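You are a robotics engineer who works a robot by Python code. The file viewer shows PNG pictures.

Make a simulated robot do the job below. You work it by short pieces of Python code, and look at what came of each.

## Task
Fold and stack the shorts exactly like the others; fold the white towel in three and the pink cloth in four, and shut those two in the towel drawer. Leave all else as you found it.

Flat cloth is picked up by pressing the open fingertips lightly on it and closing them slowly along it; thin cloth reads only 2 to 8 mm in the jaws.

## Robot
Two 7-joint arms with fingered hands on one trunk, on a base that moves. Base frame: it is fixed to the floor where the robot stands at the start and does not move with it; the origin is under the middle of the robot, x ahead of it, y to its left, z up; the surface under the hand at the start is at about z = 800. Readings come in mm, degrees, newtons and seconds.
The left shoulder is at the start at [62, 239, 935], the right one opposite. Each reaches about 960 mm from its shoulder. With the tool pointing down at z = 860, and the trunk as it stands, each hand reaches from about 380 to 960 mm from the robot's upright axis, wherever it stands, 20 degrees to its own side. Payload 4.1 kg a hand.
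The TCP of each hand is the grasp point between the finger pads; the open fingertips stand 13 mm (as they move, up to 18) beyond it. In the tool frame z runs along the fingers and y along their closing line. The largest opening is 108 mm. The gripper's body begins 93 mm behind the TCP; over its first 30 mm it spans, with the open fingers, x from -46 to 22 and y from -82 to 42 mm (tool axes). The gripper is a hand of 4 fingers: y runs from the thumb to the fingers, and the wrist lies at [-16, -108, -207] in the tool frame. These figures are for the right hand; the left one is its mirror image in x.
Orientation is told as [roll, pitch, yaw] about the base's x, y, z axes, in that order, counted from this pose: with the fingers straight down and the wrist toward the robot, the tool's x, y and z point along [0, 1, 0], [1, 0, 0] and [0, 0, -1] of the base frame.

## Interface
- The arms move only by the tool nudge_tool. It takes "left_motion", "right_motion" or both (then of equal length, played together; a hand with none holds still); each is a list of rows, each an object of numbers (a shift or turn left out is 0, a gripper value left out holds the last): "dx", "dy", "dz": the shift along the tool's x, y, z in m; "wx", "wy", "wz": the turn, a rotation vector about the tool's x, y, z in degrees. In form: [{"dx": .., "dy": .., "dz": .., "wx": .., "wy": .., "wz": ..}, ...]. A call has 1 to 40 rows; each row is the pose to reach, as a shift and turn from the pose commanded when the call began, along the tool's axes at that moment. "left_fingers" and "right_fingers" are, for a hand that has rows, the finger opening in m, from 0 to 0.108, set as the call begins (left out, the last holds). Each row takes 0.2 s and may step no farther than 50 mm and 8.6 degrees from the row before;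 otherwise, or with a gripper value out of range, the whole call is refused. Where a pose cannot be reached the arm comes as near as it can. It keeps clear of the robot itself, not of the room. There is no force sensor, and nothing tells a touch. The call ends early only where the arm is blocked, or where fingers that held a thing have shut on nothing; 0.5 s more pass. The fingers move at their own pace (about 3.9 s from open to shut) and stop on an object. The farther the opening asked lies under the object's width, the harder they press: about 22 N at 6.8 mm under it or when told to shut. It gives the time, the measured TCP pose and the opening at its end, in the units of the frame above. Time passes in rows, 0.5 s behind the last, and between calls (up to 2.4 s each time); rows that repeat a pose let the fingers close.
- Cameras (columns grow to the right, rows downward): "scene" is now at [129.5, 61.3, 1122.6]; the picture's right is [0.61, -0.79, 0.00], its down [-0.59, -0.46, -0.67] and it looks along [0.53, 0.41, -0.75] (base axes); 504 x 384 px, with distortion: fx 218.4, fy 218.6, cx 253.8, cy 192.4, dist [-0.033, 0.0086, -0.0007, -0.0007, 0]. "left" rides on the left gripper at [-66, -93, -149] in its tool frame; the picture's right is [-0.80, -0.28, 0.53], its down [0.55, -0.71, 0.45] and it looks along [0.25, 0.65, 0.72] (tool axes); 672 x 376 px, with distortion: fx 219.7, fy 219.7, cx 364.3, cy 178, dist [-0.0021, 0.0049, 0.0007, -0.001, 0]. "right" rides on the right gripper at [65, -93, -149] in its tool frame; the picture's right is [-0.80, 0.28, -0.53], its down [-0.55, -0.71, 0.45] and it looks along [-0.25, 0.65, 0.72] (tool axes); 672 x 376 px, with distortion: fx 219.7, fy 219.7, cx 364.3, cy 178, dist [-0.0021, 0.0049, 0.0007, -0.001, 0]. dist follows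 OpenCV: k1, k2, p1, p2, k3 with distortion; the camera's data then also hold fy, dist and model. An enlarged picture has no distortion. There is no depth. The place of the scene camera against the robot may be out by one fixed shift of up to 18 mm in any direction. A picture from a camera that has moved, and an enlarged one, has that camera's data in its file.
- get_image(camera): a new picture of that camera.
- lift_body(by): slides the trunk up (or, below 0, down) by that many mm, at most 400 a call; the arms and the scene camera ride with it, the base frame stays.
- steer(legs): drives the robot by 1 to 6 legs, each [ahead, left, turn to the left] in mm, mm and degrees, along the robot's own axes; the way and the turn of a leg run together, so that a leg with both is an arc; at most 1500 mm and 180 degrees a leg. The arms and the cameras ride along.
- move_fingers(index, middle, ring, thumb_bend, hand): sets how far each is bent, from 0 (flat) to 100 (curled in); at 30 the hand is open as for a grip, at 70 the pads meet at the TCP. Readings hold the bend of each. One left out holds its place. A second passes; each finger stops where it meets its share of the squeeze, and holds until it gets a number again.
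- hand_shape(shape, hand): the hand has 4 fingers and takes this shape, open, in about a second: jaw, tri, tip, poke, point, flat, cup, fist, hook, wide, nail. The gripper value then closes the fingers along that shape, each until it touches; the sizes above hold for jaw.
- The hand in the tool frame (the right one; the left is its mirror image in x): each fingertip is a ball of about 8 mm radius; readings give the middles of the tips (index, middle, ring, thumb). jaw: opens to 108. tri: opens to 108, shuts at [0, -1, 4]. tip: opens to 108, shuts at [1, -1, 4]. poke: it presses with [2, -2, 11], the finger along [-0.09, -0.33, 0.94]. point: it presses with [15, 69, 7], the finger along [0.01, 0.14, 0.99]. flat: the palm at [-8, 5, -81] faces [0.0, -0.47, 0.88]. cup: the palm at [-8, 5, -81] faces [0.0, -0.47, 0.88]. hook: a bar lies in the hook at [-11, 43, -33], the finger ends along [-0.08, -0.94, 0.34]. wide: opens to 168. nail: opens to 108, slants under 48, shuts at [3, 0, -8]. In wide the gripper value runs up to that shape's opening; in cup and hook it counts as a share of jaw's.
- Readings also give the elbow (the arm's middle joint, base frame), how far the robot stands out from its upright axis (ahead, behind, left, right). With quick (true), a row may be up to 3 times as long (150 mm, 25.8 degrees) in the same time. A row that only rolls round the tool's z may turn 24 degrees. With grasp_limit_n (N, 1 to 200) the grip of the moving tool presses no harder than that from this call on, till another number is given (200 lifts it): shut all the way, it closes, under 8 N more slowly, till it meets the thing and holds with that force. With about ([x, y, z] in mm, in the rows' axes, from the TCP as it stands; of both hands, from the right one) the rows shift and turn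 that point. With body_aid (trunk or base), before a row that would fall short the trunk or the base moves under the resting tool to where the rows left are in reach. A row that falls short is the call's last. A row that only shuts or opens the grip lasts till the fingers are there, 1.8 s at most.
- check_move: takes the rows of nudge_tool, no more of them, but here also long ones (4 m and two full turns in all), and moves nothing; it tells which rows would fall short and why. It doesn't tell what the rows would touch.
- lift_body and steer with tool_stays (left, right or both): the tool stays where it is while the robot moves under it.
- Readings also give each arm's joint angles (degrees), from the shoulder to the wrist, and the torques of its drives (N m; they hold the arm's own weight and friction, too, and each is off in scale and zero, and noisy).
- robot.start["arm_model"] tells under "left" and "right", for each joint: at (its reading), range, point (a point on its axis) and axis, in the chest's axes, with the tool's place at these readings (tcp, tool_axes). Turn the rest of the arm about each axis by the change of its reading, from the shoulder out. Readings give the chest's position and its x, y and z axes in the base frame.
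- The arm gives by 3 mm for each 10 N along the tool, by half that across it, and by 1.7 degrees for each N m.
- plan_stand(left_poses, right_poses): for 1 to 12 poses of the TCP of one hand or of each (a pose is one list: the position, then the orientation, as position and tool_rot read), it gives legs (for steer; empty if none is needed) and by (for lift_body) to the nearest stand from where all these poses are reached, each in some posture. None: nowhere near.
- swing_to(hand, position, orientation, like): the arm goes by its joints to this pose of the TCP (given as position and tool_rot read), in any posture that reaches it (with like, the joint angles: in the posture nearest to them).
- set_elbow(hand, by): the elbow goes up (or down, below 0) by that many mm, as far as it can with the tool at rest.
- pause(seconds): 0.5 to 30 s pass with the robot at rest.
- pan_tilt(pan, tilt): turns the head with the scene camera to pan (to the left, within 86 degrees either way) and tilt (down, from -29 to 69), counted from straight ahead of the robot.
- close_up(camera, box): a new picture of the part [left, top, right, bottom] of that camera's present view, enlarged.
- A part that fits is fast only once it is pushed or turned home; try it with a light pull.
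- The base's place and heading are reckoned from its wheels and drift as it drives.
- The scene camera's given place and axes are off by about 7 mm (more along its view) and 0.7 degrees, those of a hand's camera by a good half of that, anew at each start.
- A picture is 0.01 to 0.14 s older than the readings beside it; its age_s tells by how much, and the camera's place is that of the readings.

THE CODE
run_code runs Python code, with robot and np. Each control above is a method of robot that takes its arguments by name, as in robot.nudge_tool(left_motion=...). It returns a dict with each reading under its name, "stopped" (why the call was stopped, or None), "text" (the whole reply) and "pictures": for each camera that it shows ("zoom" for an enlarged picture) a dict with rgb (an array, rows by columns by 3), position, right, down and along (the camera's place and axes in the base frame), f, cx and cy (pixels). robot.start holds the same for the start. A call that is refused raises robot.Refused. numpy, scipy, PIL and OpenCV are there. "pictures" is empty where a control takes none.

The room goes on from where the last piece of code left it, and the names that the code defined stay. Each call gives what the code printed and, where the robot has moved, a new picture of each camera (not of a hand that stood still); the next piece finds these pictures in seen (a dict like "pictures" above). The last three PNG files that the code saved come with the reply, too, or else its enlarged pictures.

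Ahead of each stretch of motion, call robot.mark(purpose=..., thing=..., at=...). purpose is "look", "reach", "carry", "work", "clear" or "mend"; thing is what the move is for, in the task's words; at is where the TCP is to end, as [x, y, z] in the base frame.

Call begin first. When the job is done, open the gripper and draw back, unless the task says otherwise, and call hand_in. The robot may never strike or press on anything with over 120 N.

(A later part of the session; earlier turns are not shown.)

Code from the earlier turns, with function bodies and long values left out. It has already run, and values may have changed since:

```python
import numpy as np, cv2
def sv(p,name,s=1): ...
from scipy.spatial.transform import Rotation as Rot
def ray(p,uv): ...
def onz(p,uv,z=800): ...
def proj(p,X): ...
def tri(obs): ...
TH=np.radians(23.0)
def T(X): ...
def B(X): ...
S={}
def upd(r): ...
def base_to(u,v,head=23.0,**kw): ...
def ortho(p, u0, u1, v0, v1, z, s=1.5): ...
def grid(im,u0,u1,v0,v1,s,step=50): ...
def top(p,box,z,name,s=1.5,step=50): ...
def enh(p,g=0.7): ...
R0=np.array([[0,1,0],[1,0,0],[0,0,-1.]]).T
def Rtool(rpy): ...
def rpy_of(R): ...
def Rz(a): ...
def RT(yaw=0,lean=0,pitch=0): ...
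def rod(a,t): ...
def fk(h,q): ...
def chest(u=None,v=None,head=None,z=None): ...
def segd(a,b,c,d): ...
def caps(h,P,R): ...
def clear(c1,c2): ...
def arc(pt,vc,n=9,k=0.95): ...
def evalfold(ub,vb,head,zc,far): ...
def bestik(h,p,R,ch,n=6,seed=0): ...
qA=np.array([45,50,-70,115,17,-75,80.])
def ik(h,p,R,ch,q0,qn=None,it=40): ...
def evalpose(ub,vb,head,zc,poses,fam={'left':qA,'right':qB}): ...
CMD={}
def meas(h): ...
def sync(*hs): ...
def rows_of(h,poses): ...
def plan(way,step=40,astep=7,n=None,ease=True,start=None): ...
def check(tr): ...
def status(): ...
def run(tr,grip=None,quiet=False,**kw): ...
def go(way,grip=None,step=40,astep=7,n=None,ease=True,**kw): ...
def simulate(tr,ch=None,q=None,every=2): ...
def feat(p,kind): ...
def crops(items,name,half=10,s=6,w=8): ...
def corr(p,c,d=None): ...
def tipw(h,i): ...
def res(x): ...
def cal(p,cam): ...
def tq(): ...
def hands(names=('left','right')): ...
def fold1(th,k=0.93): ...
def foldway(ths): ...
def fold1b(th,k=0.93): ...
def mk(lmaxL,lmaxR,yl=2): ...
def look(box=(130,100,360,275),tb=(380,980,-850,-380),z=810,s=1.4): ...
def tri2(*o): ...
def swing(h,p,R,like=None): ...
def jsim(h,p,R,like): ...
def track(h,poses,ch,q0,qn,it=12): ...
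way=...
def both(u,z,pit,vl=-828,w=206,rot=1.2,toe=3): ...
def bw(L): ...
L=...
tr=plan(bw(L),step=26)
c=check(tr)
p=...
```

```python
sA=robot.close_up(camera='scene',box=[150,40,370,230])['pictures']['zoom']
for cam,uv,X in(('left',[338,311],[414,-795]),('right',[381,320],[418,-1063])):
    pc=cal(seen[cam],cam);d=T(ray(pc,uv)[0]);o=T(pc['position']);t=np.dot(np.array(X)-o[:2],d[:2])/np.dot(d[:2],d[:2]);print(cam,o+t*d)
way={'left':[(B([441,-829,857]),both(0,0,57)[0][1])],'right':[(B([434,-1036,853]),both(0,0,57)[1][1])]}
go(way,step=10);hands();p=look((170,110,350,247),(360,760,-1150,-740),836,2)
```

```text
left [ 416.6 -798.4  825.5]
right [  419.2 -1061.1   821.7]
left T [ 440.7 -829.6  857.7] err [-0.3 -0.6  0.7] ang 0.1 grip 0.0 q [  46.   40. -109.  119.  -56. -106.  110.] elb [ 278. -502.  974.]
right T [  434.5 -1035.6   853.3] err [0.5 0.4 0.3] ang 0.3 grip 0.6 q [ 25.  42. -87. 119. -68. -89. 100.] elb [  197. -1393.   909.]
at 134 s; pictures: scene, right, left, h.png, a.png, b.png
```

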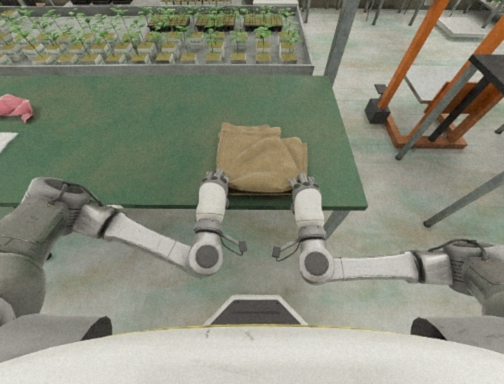

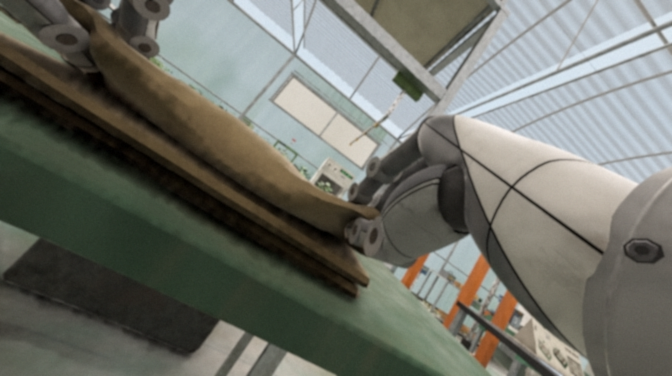

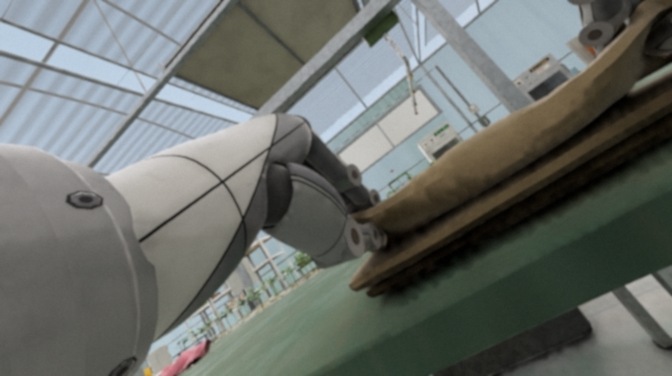

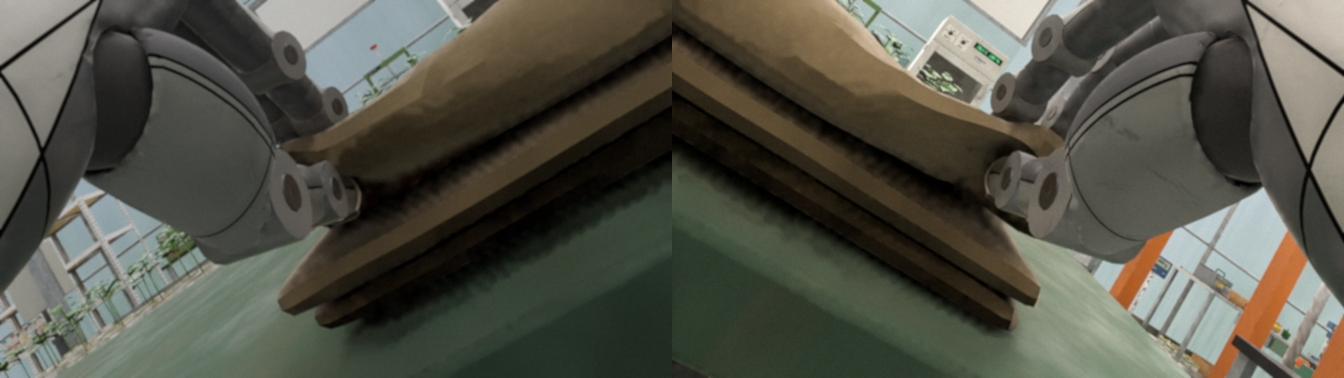

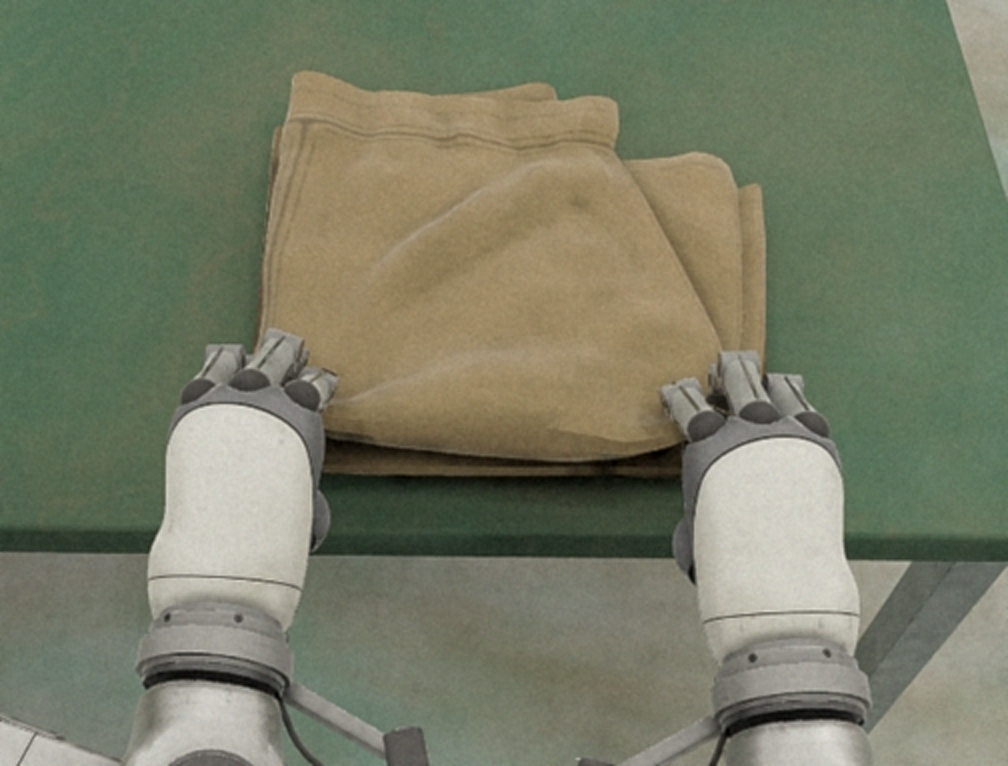

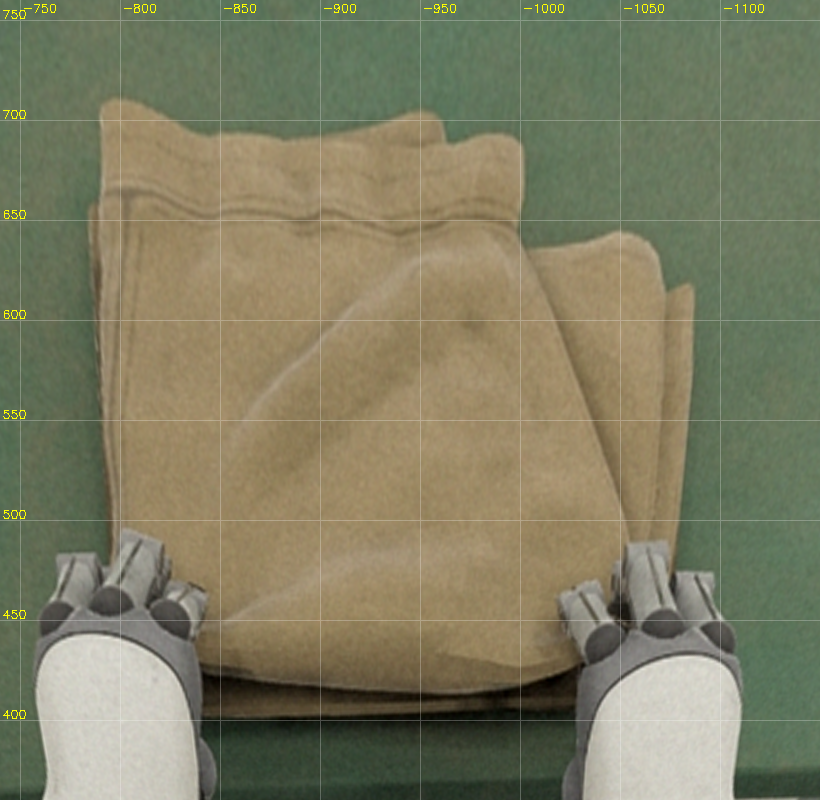

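```python
robot.mark(purpose='clear',thing='shorts',at=B([365,-795,865]).tolist())
RL=CMD['left'][1];RR=CMD['right'][1]
tr=plan({'left':[(B([440,-829,862]),RL)],'right':[(B([433,-1036,860]),RR)]},n=6,ease=False)
run(tr,{'left':30,'right':30})
tr=plan({'left':[(B([405,-815,860]),RL),(B([360,-795,866]),RL)],'right':[(B([398,-1050,858]),RR),(B([355,-1070,866]),RR)]},step=16)
c=check(tr)
run(tr);hands();p=look((190,110,330,217),(360,760,-1150,-740),836,2)
```

```text
left T [ 439.8 -829.2  862.6] err [-0.2 -0.2  0.6] ang 0.2 grip 31.3 q [ 38.  41. -99. 120. -60. -99. 104.] elb [ 240. -487.  947.]
right T [  432.9 -1035.7   860.1] err [-0.1  0.3  0.1] ang 0.3 grip 31.3 q [ 25.  42. -87. 120. -68. -89.  99.] elb [  197. -1393.   910.]
check: every row is in reach
left fingertips at the last pose, as now bent (base frame): [[660.0, -594.0, 883.0], [653.0, -578.0, 884.0], [643.0, -562.0, 887.0], [631.0, -594.0, 844.0]]
right fingertips at the last pose, as now bent (base frame): [[755.0, -831.0, 883.0], [763.0, -848.0, 884.0], [768.0, -865.0, 887.0], [736.0, -853.0, 844.0]]
left T [ 359.5 -795.9  866.9] err [-0.5 -0.9  0.9] ang 0.2 grip 31.3 q [ 26.  46. -97. 127. -74. -98.  99.] elb [ 161. -451.  924.]
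right T [  354.4 -1069.8   866. ] err [-0.6  0.2  0. ] ang 0.2 grip 31.3 q [ 18.  47. -91. 128. -77. -93.  97.] elb [  146. -1427.   912.]
at 137 s; pictures: scene, right, left, h.png, a.png, b.png
```

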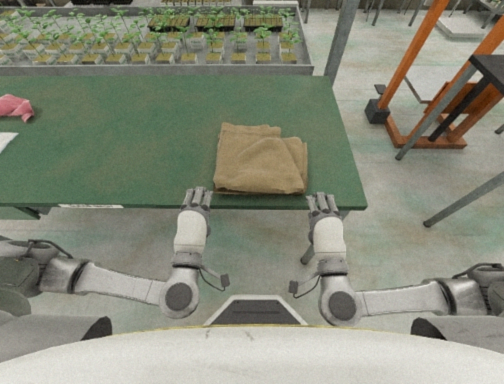

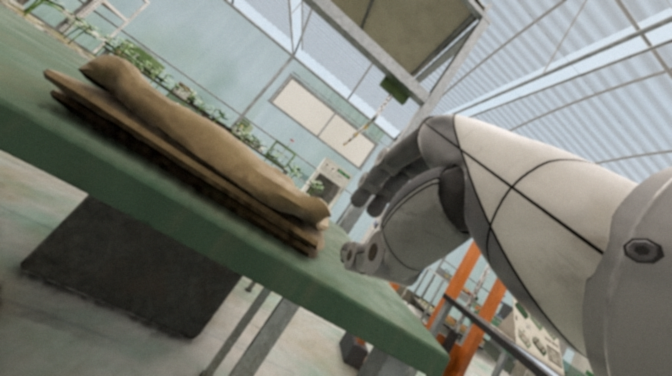

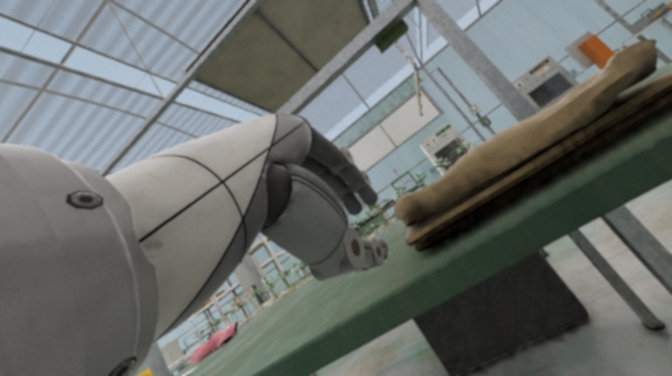

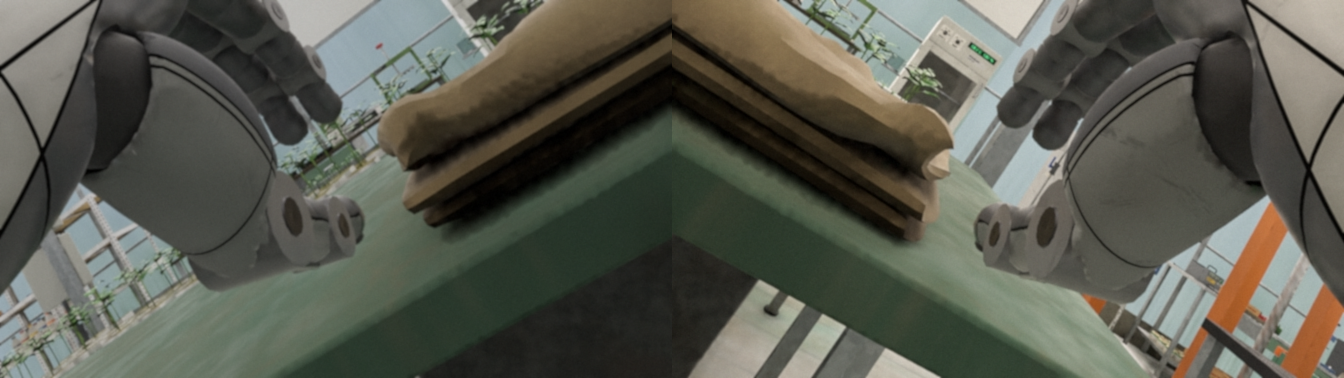

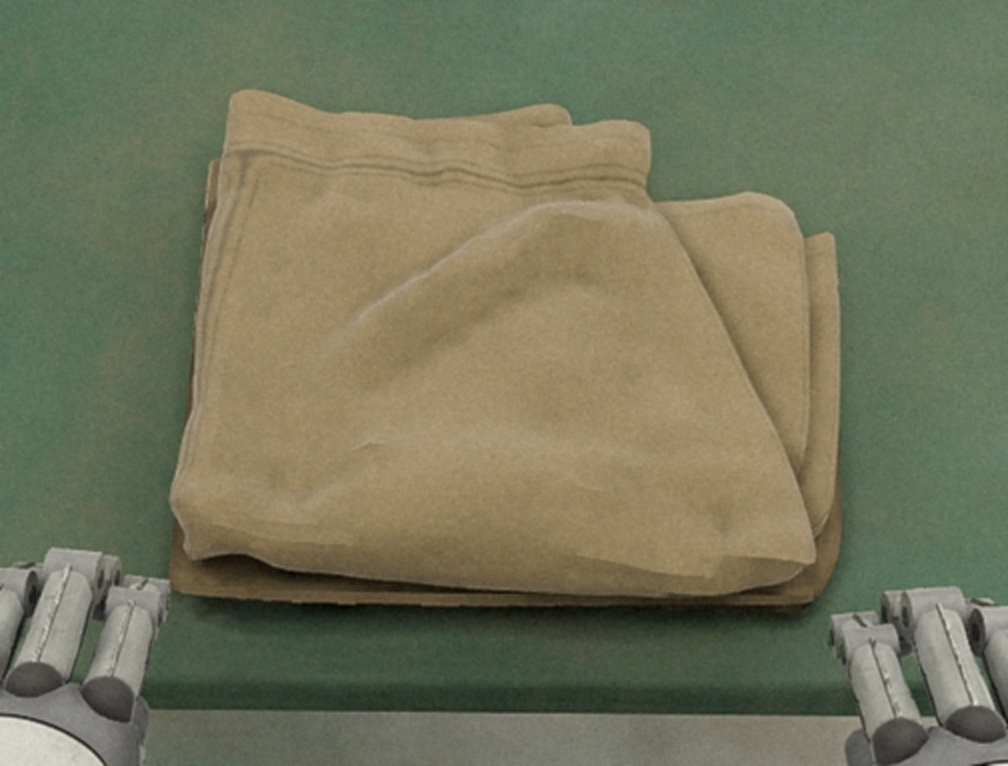

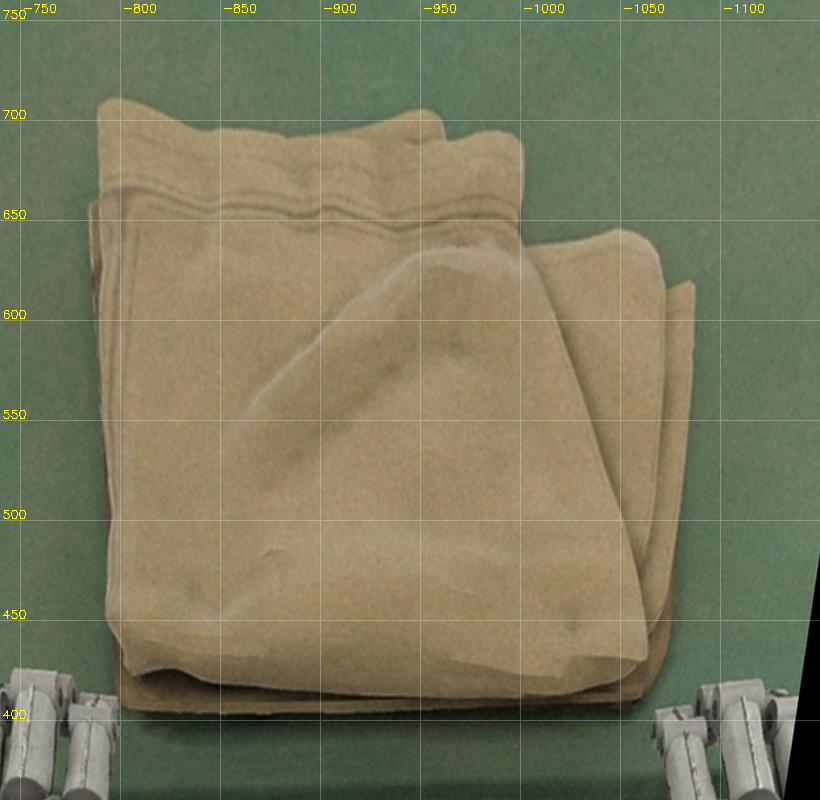

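```python
robot.mark(purpose='clear',thing='shorts',at=B([600,-1140,930]).tolist())
way={'left':[(B([400,-760,915]),RT(3,0,42)),(B([520,-720,950]),RT(10,0,8))],'right':[(B([430,-1110,910]),RT(8,0,42)),(B([620,-1140,930]),RT(25,0,12))]}
tr=plan(way);c=check(tr)
if 'every row' in c['text']:
    run(tr,{'left':64,'right':64})
    a=robot.close_up(camera='right',box=[100,100,400,290])['pictures']['zoom'];sv(a,'a.png',1.5)
    b=robot.close_up(camera='left',box=[400,0,672,200])['pictures']['zoom'];sv(enh(b),'b.png',1.5)
```

```text
check: every row is in reach
left fingertips at the last pose, as now bent (base frame): [[784.0, -454.0, 950.0], [774.0, -440.0, 950.0], [764.0, -424.0, 954.0], [740.0, -472.0, 944.0]]
right fingertips at the last pose, as now bent (base frame): [[1026.0, -785.0, 932.0], [1039.0, -797.0, 932.0], [1053.0, -808.0, 936.0], [1002.0, -825.0, 923.0]]
left T [ 519.8 -720.3  949.7] err [-0.2 -0.3 -0.3] ang 0.1 grip 62.9 q [  27.   11.  -18.  130.   -5. -113.   31.] elb [ 218. -645.  857.]
right T [  620.2 -1139.9   930.3] err [0.2 0.1 0.3] ang 0.2 grip 61.8 q [ 69.  73. -88. 119.  28. -37.  74.] elb [  282. -1475.  1199.]
at 142 s; pictures: scene, right, left, a.png, b.png
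```

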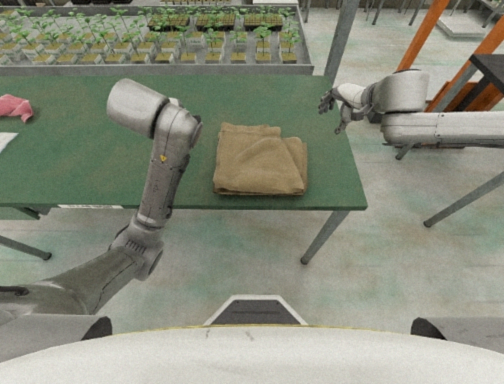

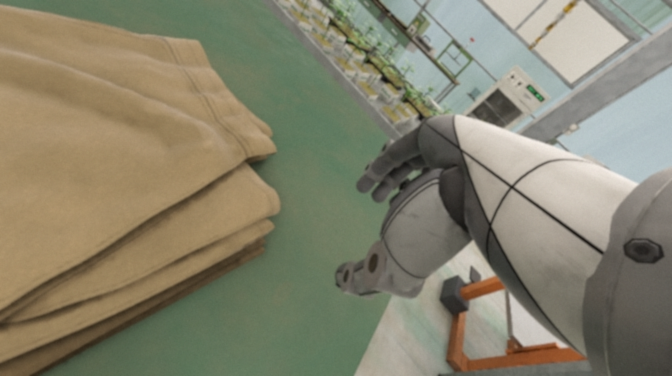

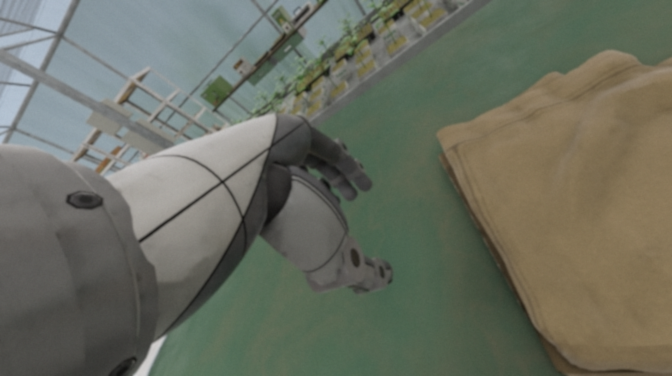

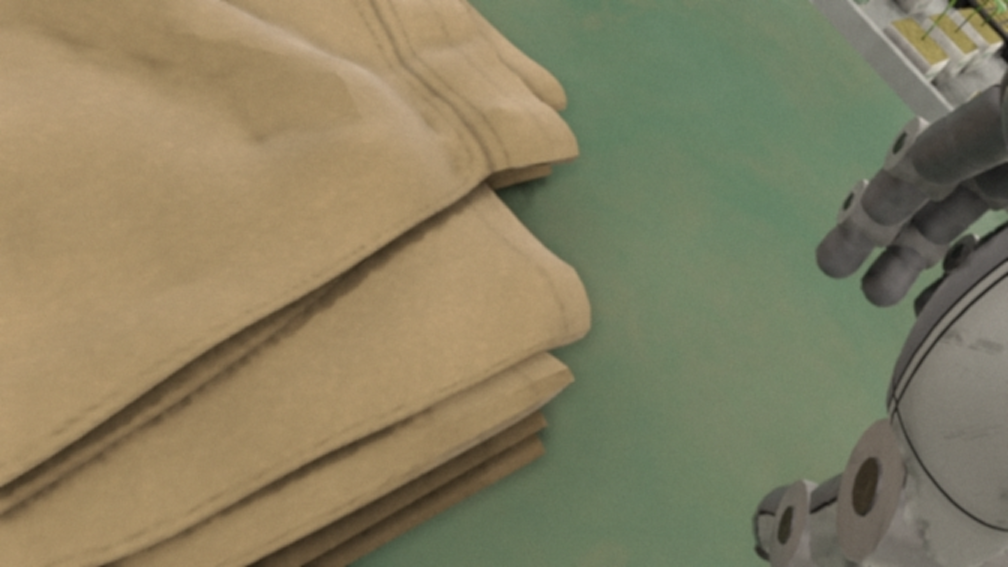

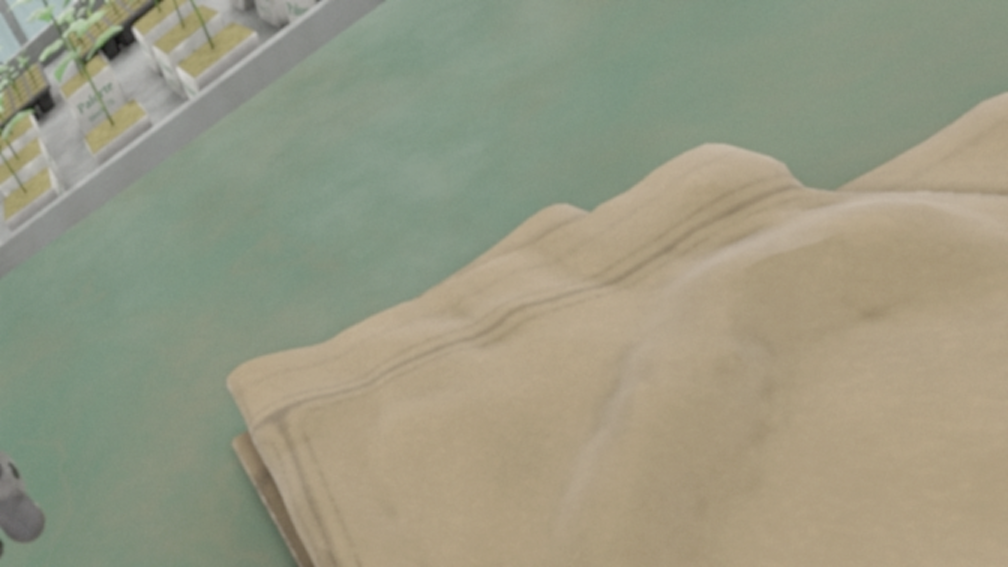

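```python
famA={'left':qA,'right':qA}
for ub,vb,hd in((130,-250,68),(130,-350,68),(160,-300,78),(100,-200,58),(100,-300,58),(60,-250,63),(160,-380,83)):
    o=[]
    for z in(815,1075):
        e,c1,c2,Q=evalpose(ub,vb,hd,1180,{'left':(B([425,115,z]),RT(90)),'right':(B([655,115,z]),RT(90))},famA)
        o.append((round(float(e)),round(c1),round(c2),Q['left'].round().astype(int).tolist(),Q['right'].round().astype(int).tolist()))
    print(ub,vb,hd,o)
```

```text
130 -250 68 [(13, 26, 177, [70, 29, -95, 128, 50, -113, 160], [57, 52, -76, 110, 48, -45, 35]), (0, 29, 177, [111, 42, -84, 137, 94, -105, 160], [69, 55, -48, 117, 75, -74, 29])]
130 -350 68 [(10, 24, 251, [56, 37, -80, 122, 35, -113, 136], [61, 38, -72, 92, 54, -48, 28]), (0, 29, 251, [100, 52, -81, 133, 81, -108, 144], [74, 41, -50, 99, 71, -75, 24])]
160 -300 78 [(16, 22, 193, [63, 26, -88, 123, 38, -113, 141], [53, 58, -74, 113, 42, -47, 45]), (0, 29, 193, [106, 39, -81, 133, 85, -106, 148], [67, 63, -48, 121, 73, -73, 37])]
100 -200 58 [(22, 31, 169, [72, 30, -96, 131, 58, -113, 170], [60, 46, -75, 105, 56, -45, 23]), (0, 29, 170, [116, 43, -88, 139, 102, -101, 169], [71, 47, -47, 111, 77, -75, 20])]
100 -300 58 [(12, 25, 233, [61, 42, -87, 129, 45, -113, 154], [63, 30, -70, 87, 60, -49, 16]), (0, 29, 233, [104, 56, -85, 138, 90, -108, 155], [76, 33, -49, 94, 73, -75, 16])]
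60 -250 63 [(12, 26, 231, [68, 28, -89, 119, 50, -113, 155], [58, 45, -69, 96, 62, -46, 15]), (0, 29, 230, [108, 40, -85, 128, 92, -107, 156], [70, 47, -45, 102, 77, -75, 14])]
160 -380 83 [(0, 29, 247, [55, 24, -76, 112, 25, -112, 117], [55, 54, -72, 104, 46, -47, 43]), (0, 29, 257, [97, 39, -77, 124, 74, -108, 131], [68, 59, -48, 111, 71, -74, 35])]
at 142 s; pictures: none, as the robot has not moved
```

```python
robot.mark(purpose='reach',thing='white towel',at=B([425,115,900]).tolist())
base_to(150,-385,86);sync();status();print(S['chest position'])
p=look((130,90,350,258),(340,1000,-100,460),802,1.4)
```

```text
base [ 143.6 -379.8] 87.1
left T [213.  231.2 949.9] err [0. 0. 0.] ang 0.0 grip 62.9 q [  27.   11.  -18.  130.   -5. -113.   31.] elb [  6.  -1. 857.]
right T [630.7 124.8 929.5] err [0. 0. 0.] ang 0.0 grip 61.8 q [ 69.  72. -88. 119.  28. -37.  74.] elb [ 770. -330. 1199.]
[278.5, -287.6, 1179.1]
at 146 s; pictures: scene, right, left, a.png, b.png
```

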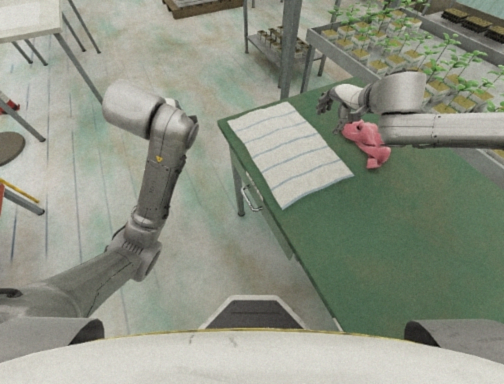

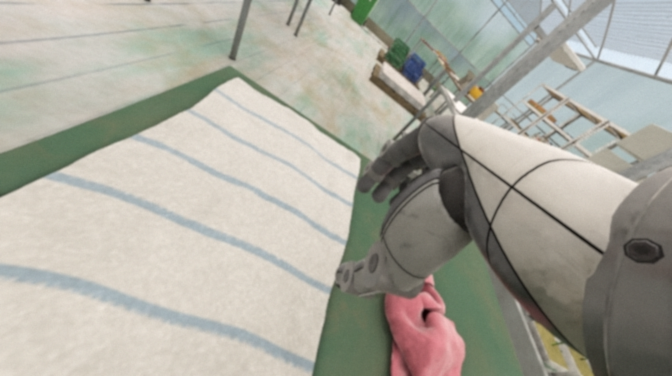

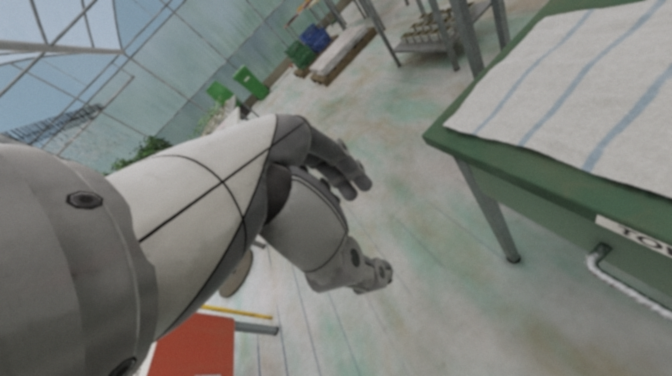

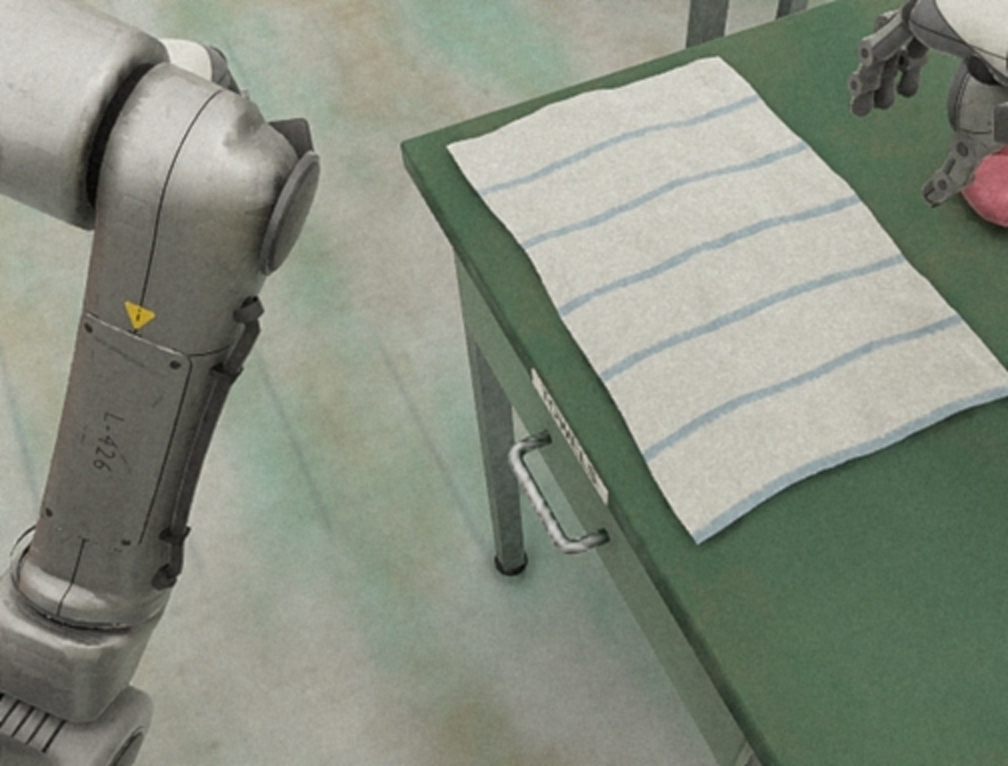

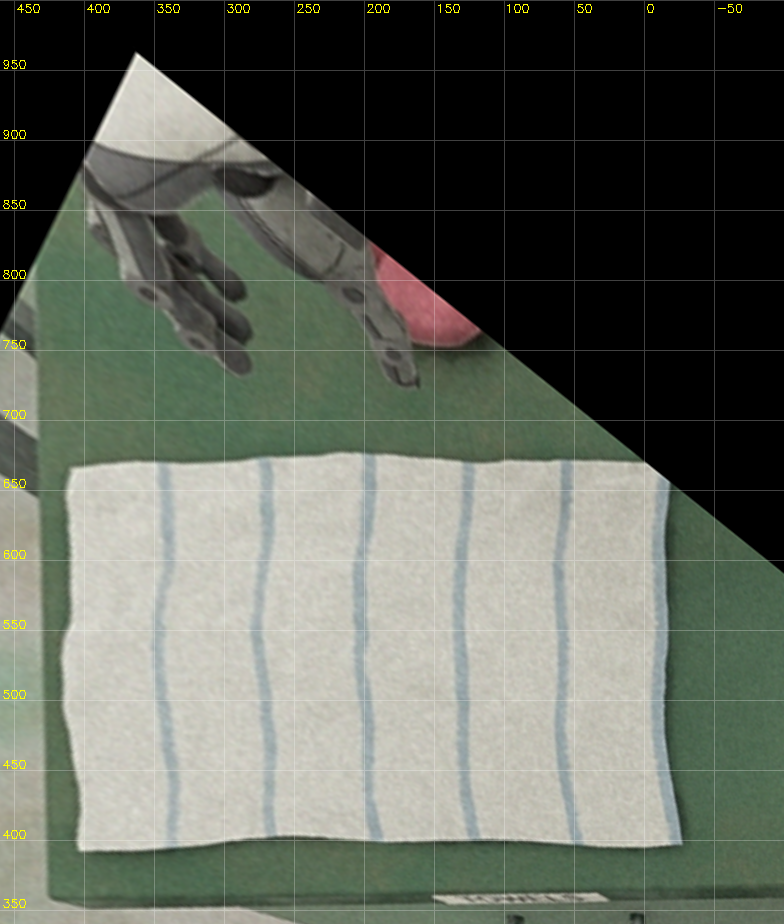

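```python
def pinch(poses,n=15):
    """press and shut along the cloth"""
    return run({h:[poses[h]]*n for h in poses},{h:0 for h in poses})
RLt=RT(88,0,1);RRt=RT(94,0,0.7)
way={'left':[(B([370,135,905]),RT(85,0,3)),(B([421,118,850]),RLt),(B([421,118,810.5]),RLt)],
     'right':[(B([645,123,890]),RT(93,0,4)),(B([649,123,850]),RRt),(B([649,123,810.5]),RRt)]}
tr=plan(way,step=30);c=check(tr)
robot.mark(purpose='reach',thing='white towel',at=B([421,118,811]).tolist())
if 'every row' in c['text']:
    run(tr);tq()
    robot.mark(purpose='work',thing='white towel',at=B([421,118,811]).tolist())
    pinch(dict(CMD));tq();hands()
```

```text
check: every row is in reach
left fingertips at the last pose, as now bent (base frame): [[335.0, 312.0, 808.0], [319.0, 307.0, 808.0], [301.0, 300.0, 812.0], [352.0, 234.0, 807.0]]
right fingertips at the last pose, as now bent (base frame): [[525.0, 398.0, 808.0], [541.0, 407.0, 808.0], [557.0, 415.0, 812.0], [572.0, 333.0, 808.0]]
left T [421.7 117.1 813.3] err [ 0.7 -0.9  2.8] ang 0.2 grip 62.6 q [  82.   22. -102.  111.   45.  -93.  138.] elb [ 118.  157. 1140.]
right T [648.9 122.6 813. ] err [-0.1 -0.4  2.5] ang 0.2 grip 62.3 q [ 69.  64. -97. 105.  41. -29.  57.] elb [ 758. -285. 1169.]
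left [20.44, 5.02, 7.56, 0.18, -0.64, 0.07, -0.11] [46.0, 46.0, 46.0, 47.0] [[-8.1, 38.1, 3.7], [8.9, 40.2, 4.0], [28.4, 40.5, -0.1], [4.1, -40.8, 3.1]]
right [20.62, 8.15, 8.48, 0.34, -0.77, 0.18, -0.18] [46.0, 46.0, 46.0, 48.0] [[7.9, 38.9, 3.9], [-10.2, 40.4, 4.1], [-28.0, 40.0, -0.3], [-4.4, -40.1, 2.1]]
left T [422.9 116.9 814.2] err [ 1.9 -1.1  3.7] ang 0.5 grip 0.0 q [  82.   22. -102.  111.   45.  -93.  138.] elb [ 118.  157. 1140.]
right T [648.3 123.  814.4] err [-0.7 -0.   3.9] ang 0.2 grip 0.0 q [ 69.  64. -97. 105.  41. -29.  57.] elb [ 758. -285. 1169.]
left [19.37, 5.9, 6.1, 0.14, -0.09, -0.44, -0.25] [71.0, 72.0, 72.0, 67.0] [[-8.3, 0.9, 4.4], [13.4, 0.0, 3.9], [28.8, -1.2, 0.5], [-0.2, -13.5, 2.5]]
right [19.32, 9.06, 7.43, -0.65, -0.71, -0.38, -0.26] [70.0, 70.0, 72.0, 68.0] [[9.0, 0.8, 4.7], [-10.6, 5.2, 5.2], [-28.0, 0.7, 0.5], [0.9, -13.0, 4.1]]
at 157 s; pictures: scene, right, left, h.png
```

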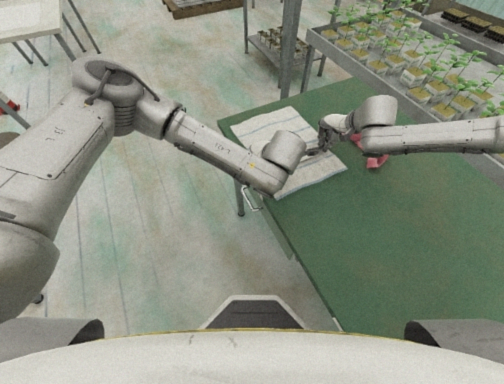

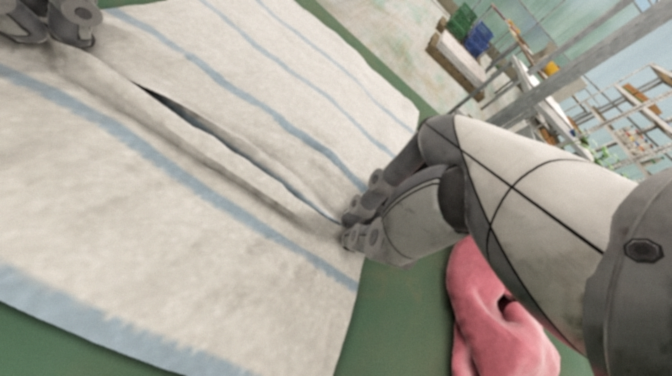

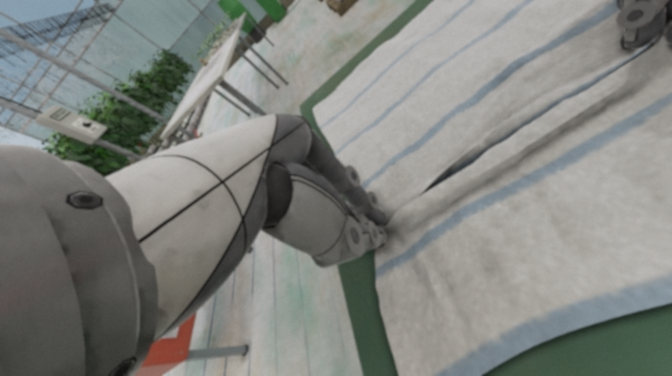

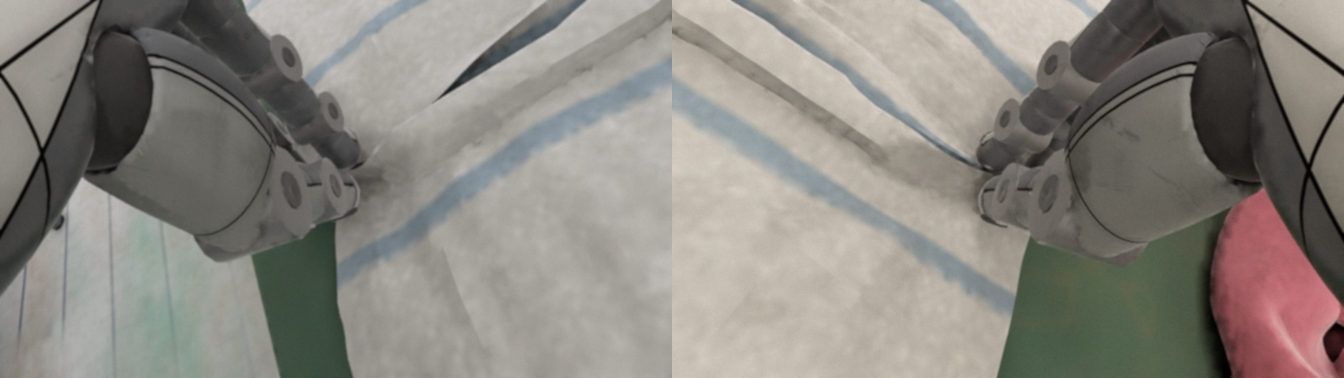

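```python
a=robot.close_up(camera='left',box=[335,180,447,270])['pictures']['zoom']
b=robot.close_up(camera='right',box=[290,185,402,275])['pictures']['zoom']
c=robot.close_up(camera='right',box=[20,0,160,110])['pictures']['zoom']
d=robot.close_up(camera='left',box=[560,0,672,90])['pictures']['zoom']
sv(np.vstack([np.hstack([enh(a,1),enh(b,1.2)]),np.hstack([enh(c,1.2),enh(d,1)])]),'a.png')
```

```text
at 157 s; pictures: a.png
```

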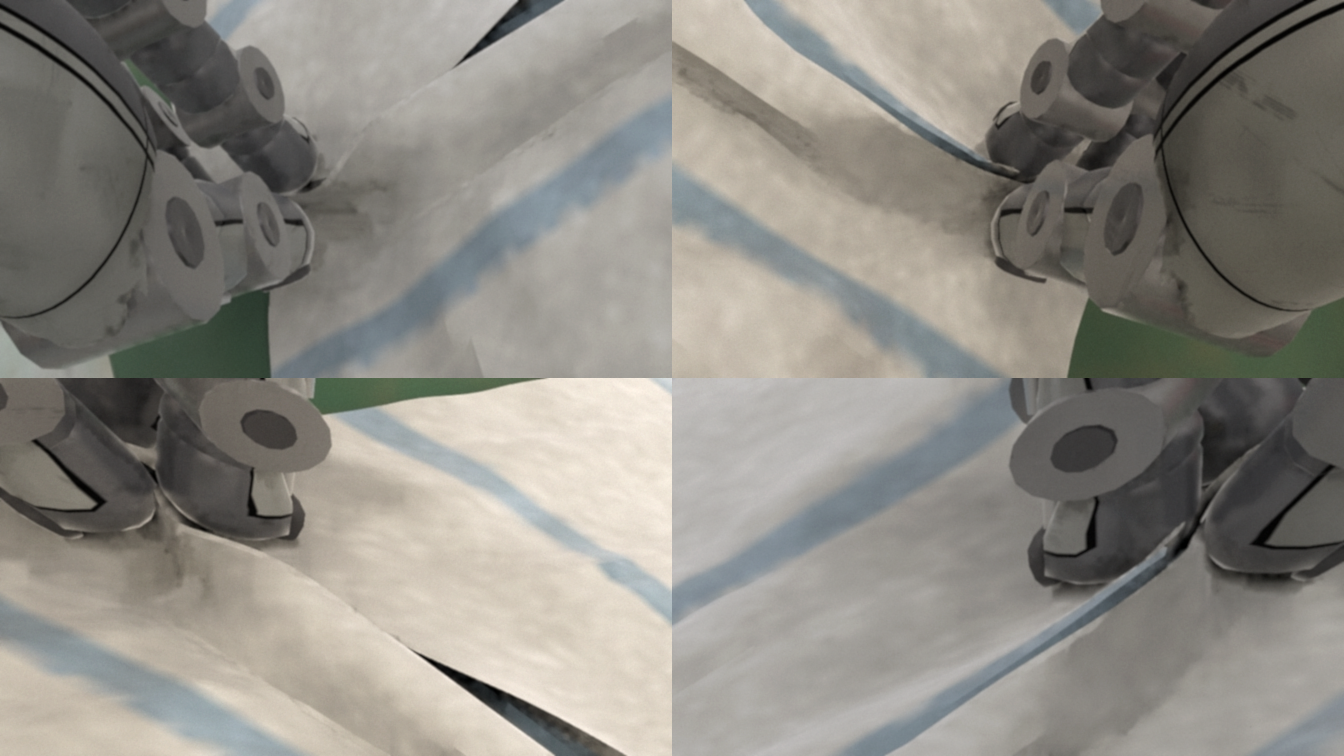

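```python
robot.mark(purpose='work',thing='white towel',at=B([421,118,875]).tolist())
go({'left':[(B([421,118,875]),RT(88,0,1))],'right':[(B([649,123,875]),RT(94,0,1))]},step=14);tq()
def pz():
    a=robot.close_up(camera='left',box=[320,170,470,290])['pictures']['zoom']
    b=robot.close_up(camera='right',box=[260,170,410,290])['pictures']['zoom']
    c=robot.close_up(camera='right',box=[0,0,180,130])['pictures']['zoom']
    d=robot.close_up(camera='left',box=[520,0,672,110])['pictures']['zoom']
    sv(np.vstack([np.hstack([enh(a,1),enh(b,1.2)]),np.hstack([enh(c,1.2),enh(d,1)])]),'h.png')
pz()
```

```text
left T [421.  118.2 875.4] err [0.  0.2 0.4] ang 0.2 grip 0.0 q [ 86.  26. -96. 116.  50. -97. 137.] elb [ 110.  165. 1177.]
right T [649.3 122.3 875.5] err [ 0.3 -0.7  0.5] ang 0.3 grip 0.0 q [  77.   68. -100.  111.   49.  -31.   55.] elb [ 760. -292. 1219.]
left [23.77, 6.31, 9.54, -0.25, -1.16, -0.53, -0.14] [70.0, 72.0, 72.0, 68.0] [[-9.3, 1.7, 4.7], [12.9, -2.4, 3.1], [28.8, -1.2, 0.5], [-0.9, -11.9, 3.5]]
right [22.92, 8.19, 10.92, -0.61, -1.16, 0.27, -0.18] [70.0, 70.0, 72.0, 68.0] [[9.0, 0.8, 4.7], [-10.6, 5.2, 5.2], [-28.0, 0.7, 0.5], [0.9, -13.0, 4.1]]
at 159 s; pictures: scene, right, left, h.png
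```

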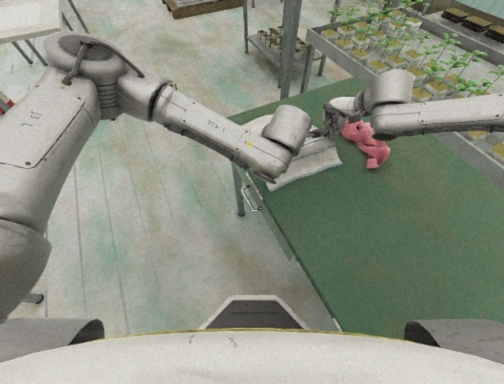

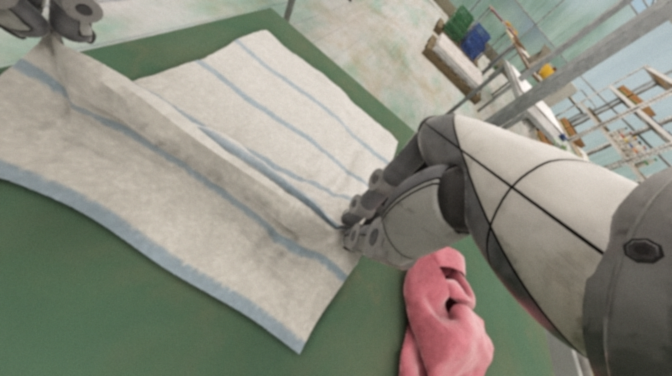

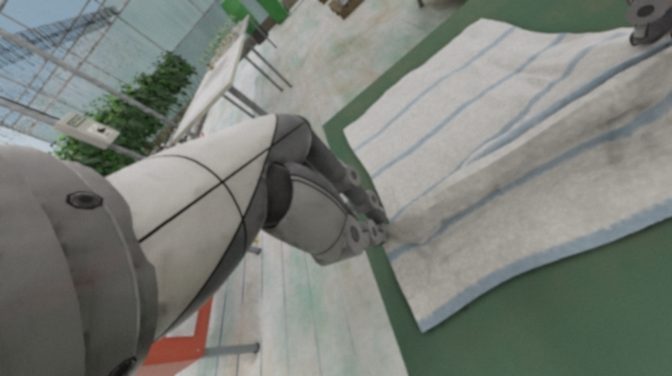

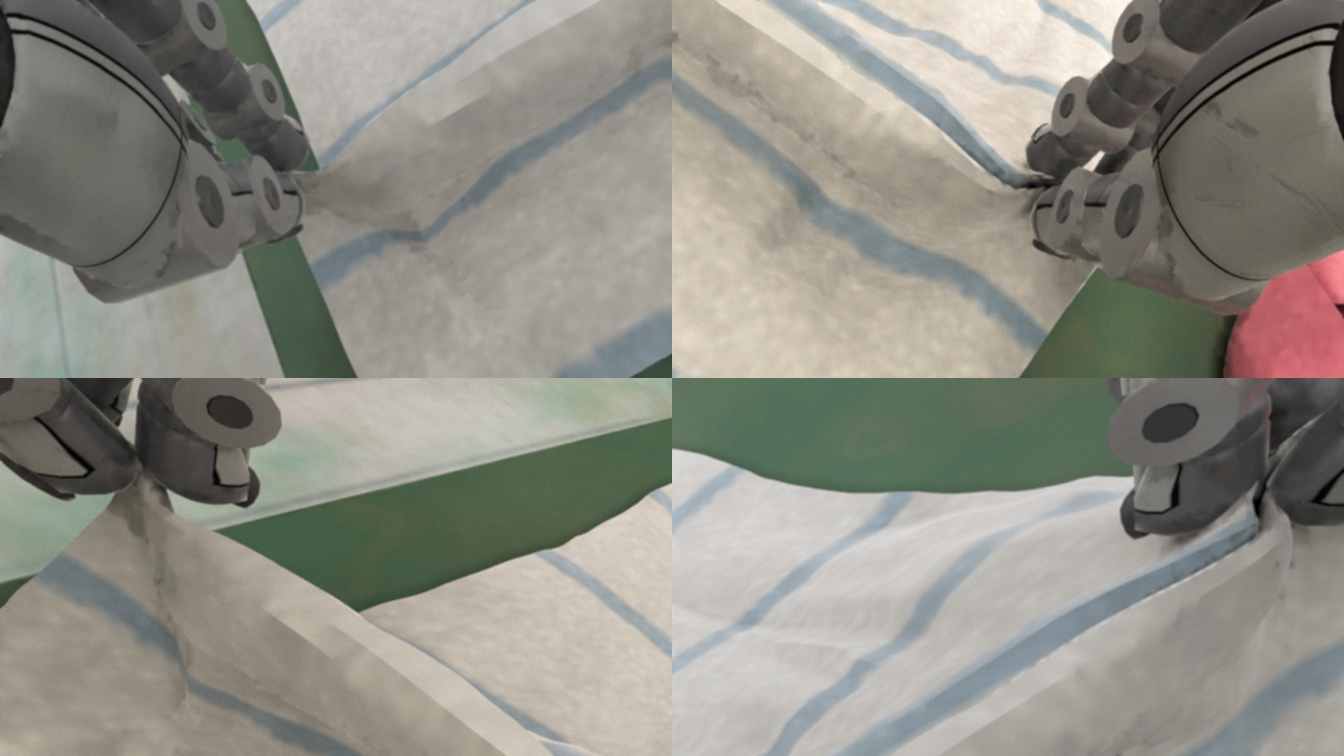

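```python
def pair(cu,cv,z,yaw,pit,w=228,toe=3):
    R1=Rz(np.degrees(TH)+yaw)@Rot.from_euler('y',-pit,degrees=True).as_matrix()
    l=np.array([-np.sin(np.radians(yaw)),np.cos(np.radians(yaw)),0])*w/2;c=np.array([cu,cv,z])
    return (B(c+l),R1@Rz(-toe)@R0),(B(c-l),R1@Rz(toe)@R0)
L=[pair(535,120,960,90,3),pair(532,85,1070,78,6),pair(525,30,1120,64,8)]
robot.mark(purpose='work',thing='white towel',at=L[-1][0][0].tolist())
tr=plan(bw(L),step=24);c=check(tr)
if 'every row' in c['text']:
    run(tr);pz()
```

```text
check: every row is in reach
left fingertips at the last pose, as now bent (base frame): [[367.0, 240.0, 1117.0], [345.0, 238.0, 1118.0], [330.0, 240.0, 1121.0], [357.0, 227.0, 1116.0]]
right fingertips at the last pose, as now bent (base frame): [[577.0, 228.0, 1117.0], [597.0, 232.0, 1117.0], [614.0, 227.0, 1121.0], [586.0, 214.0, 1115.0]]
left T [ 422.7   78.7 1120.9] err [ 0.1 -1.3  0.9] ang 0.1 grip 0.0 q [105.  39. -79. 131.  63. -94. 112.] elb [  57.  157. 1334.]
right T [ 628.4  -19.8 1120.9] err [1.  0.2 0.9] ang 0.4 grip 0.0 q [ 146.   90. -147.  144.   53.  -48.   88.] elb [ 706. -457. 1414.]
at 164 s; pictures: scene, right, left, h.png
```

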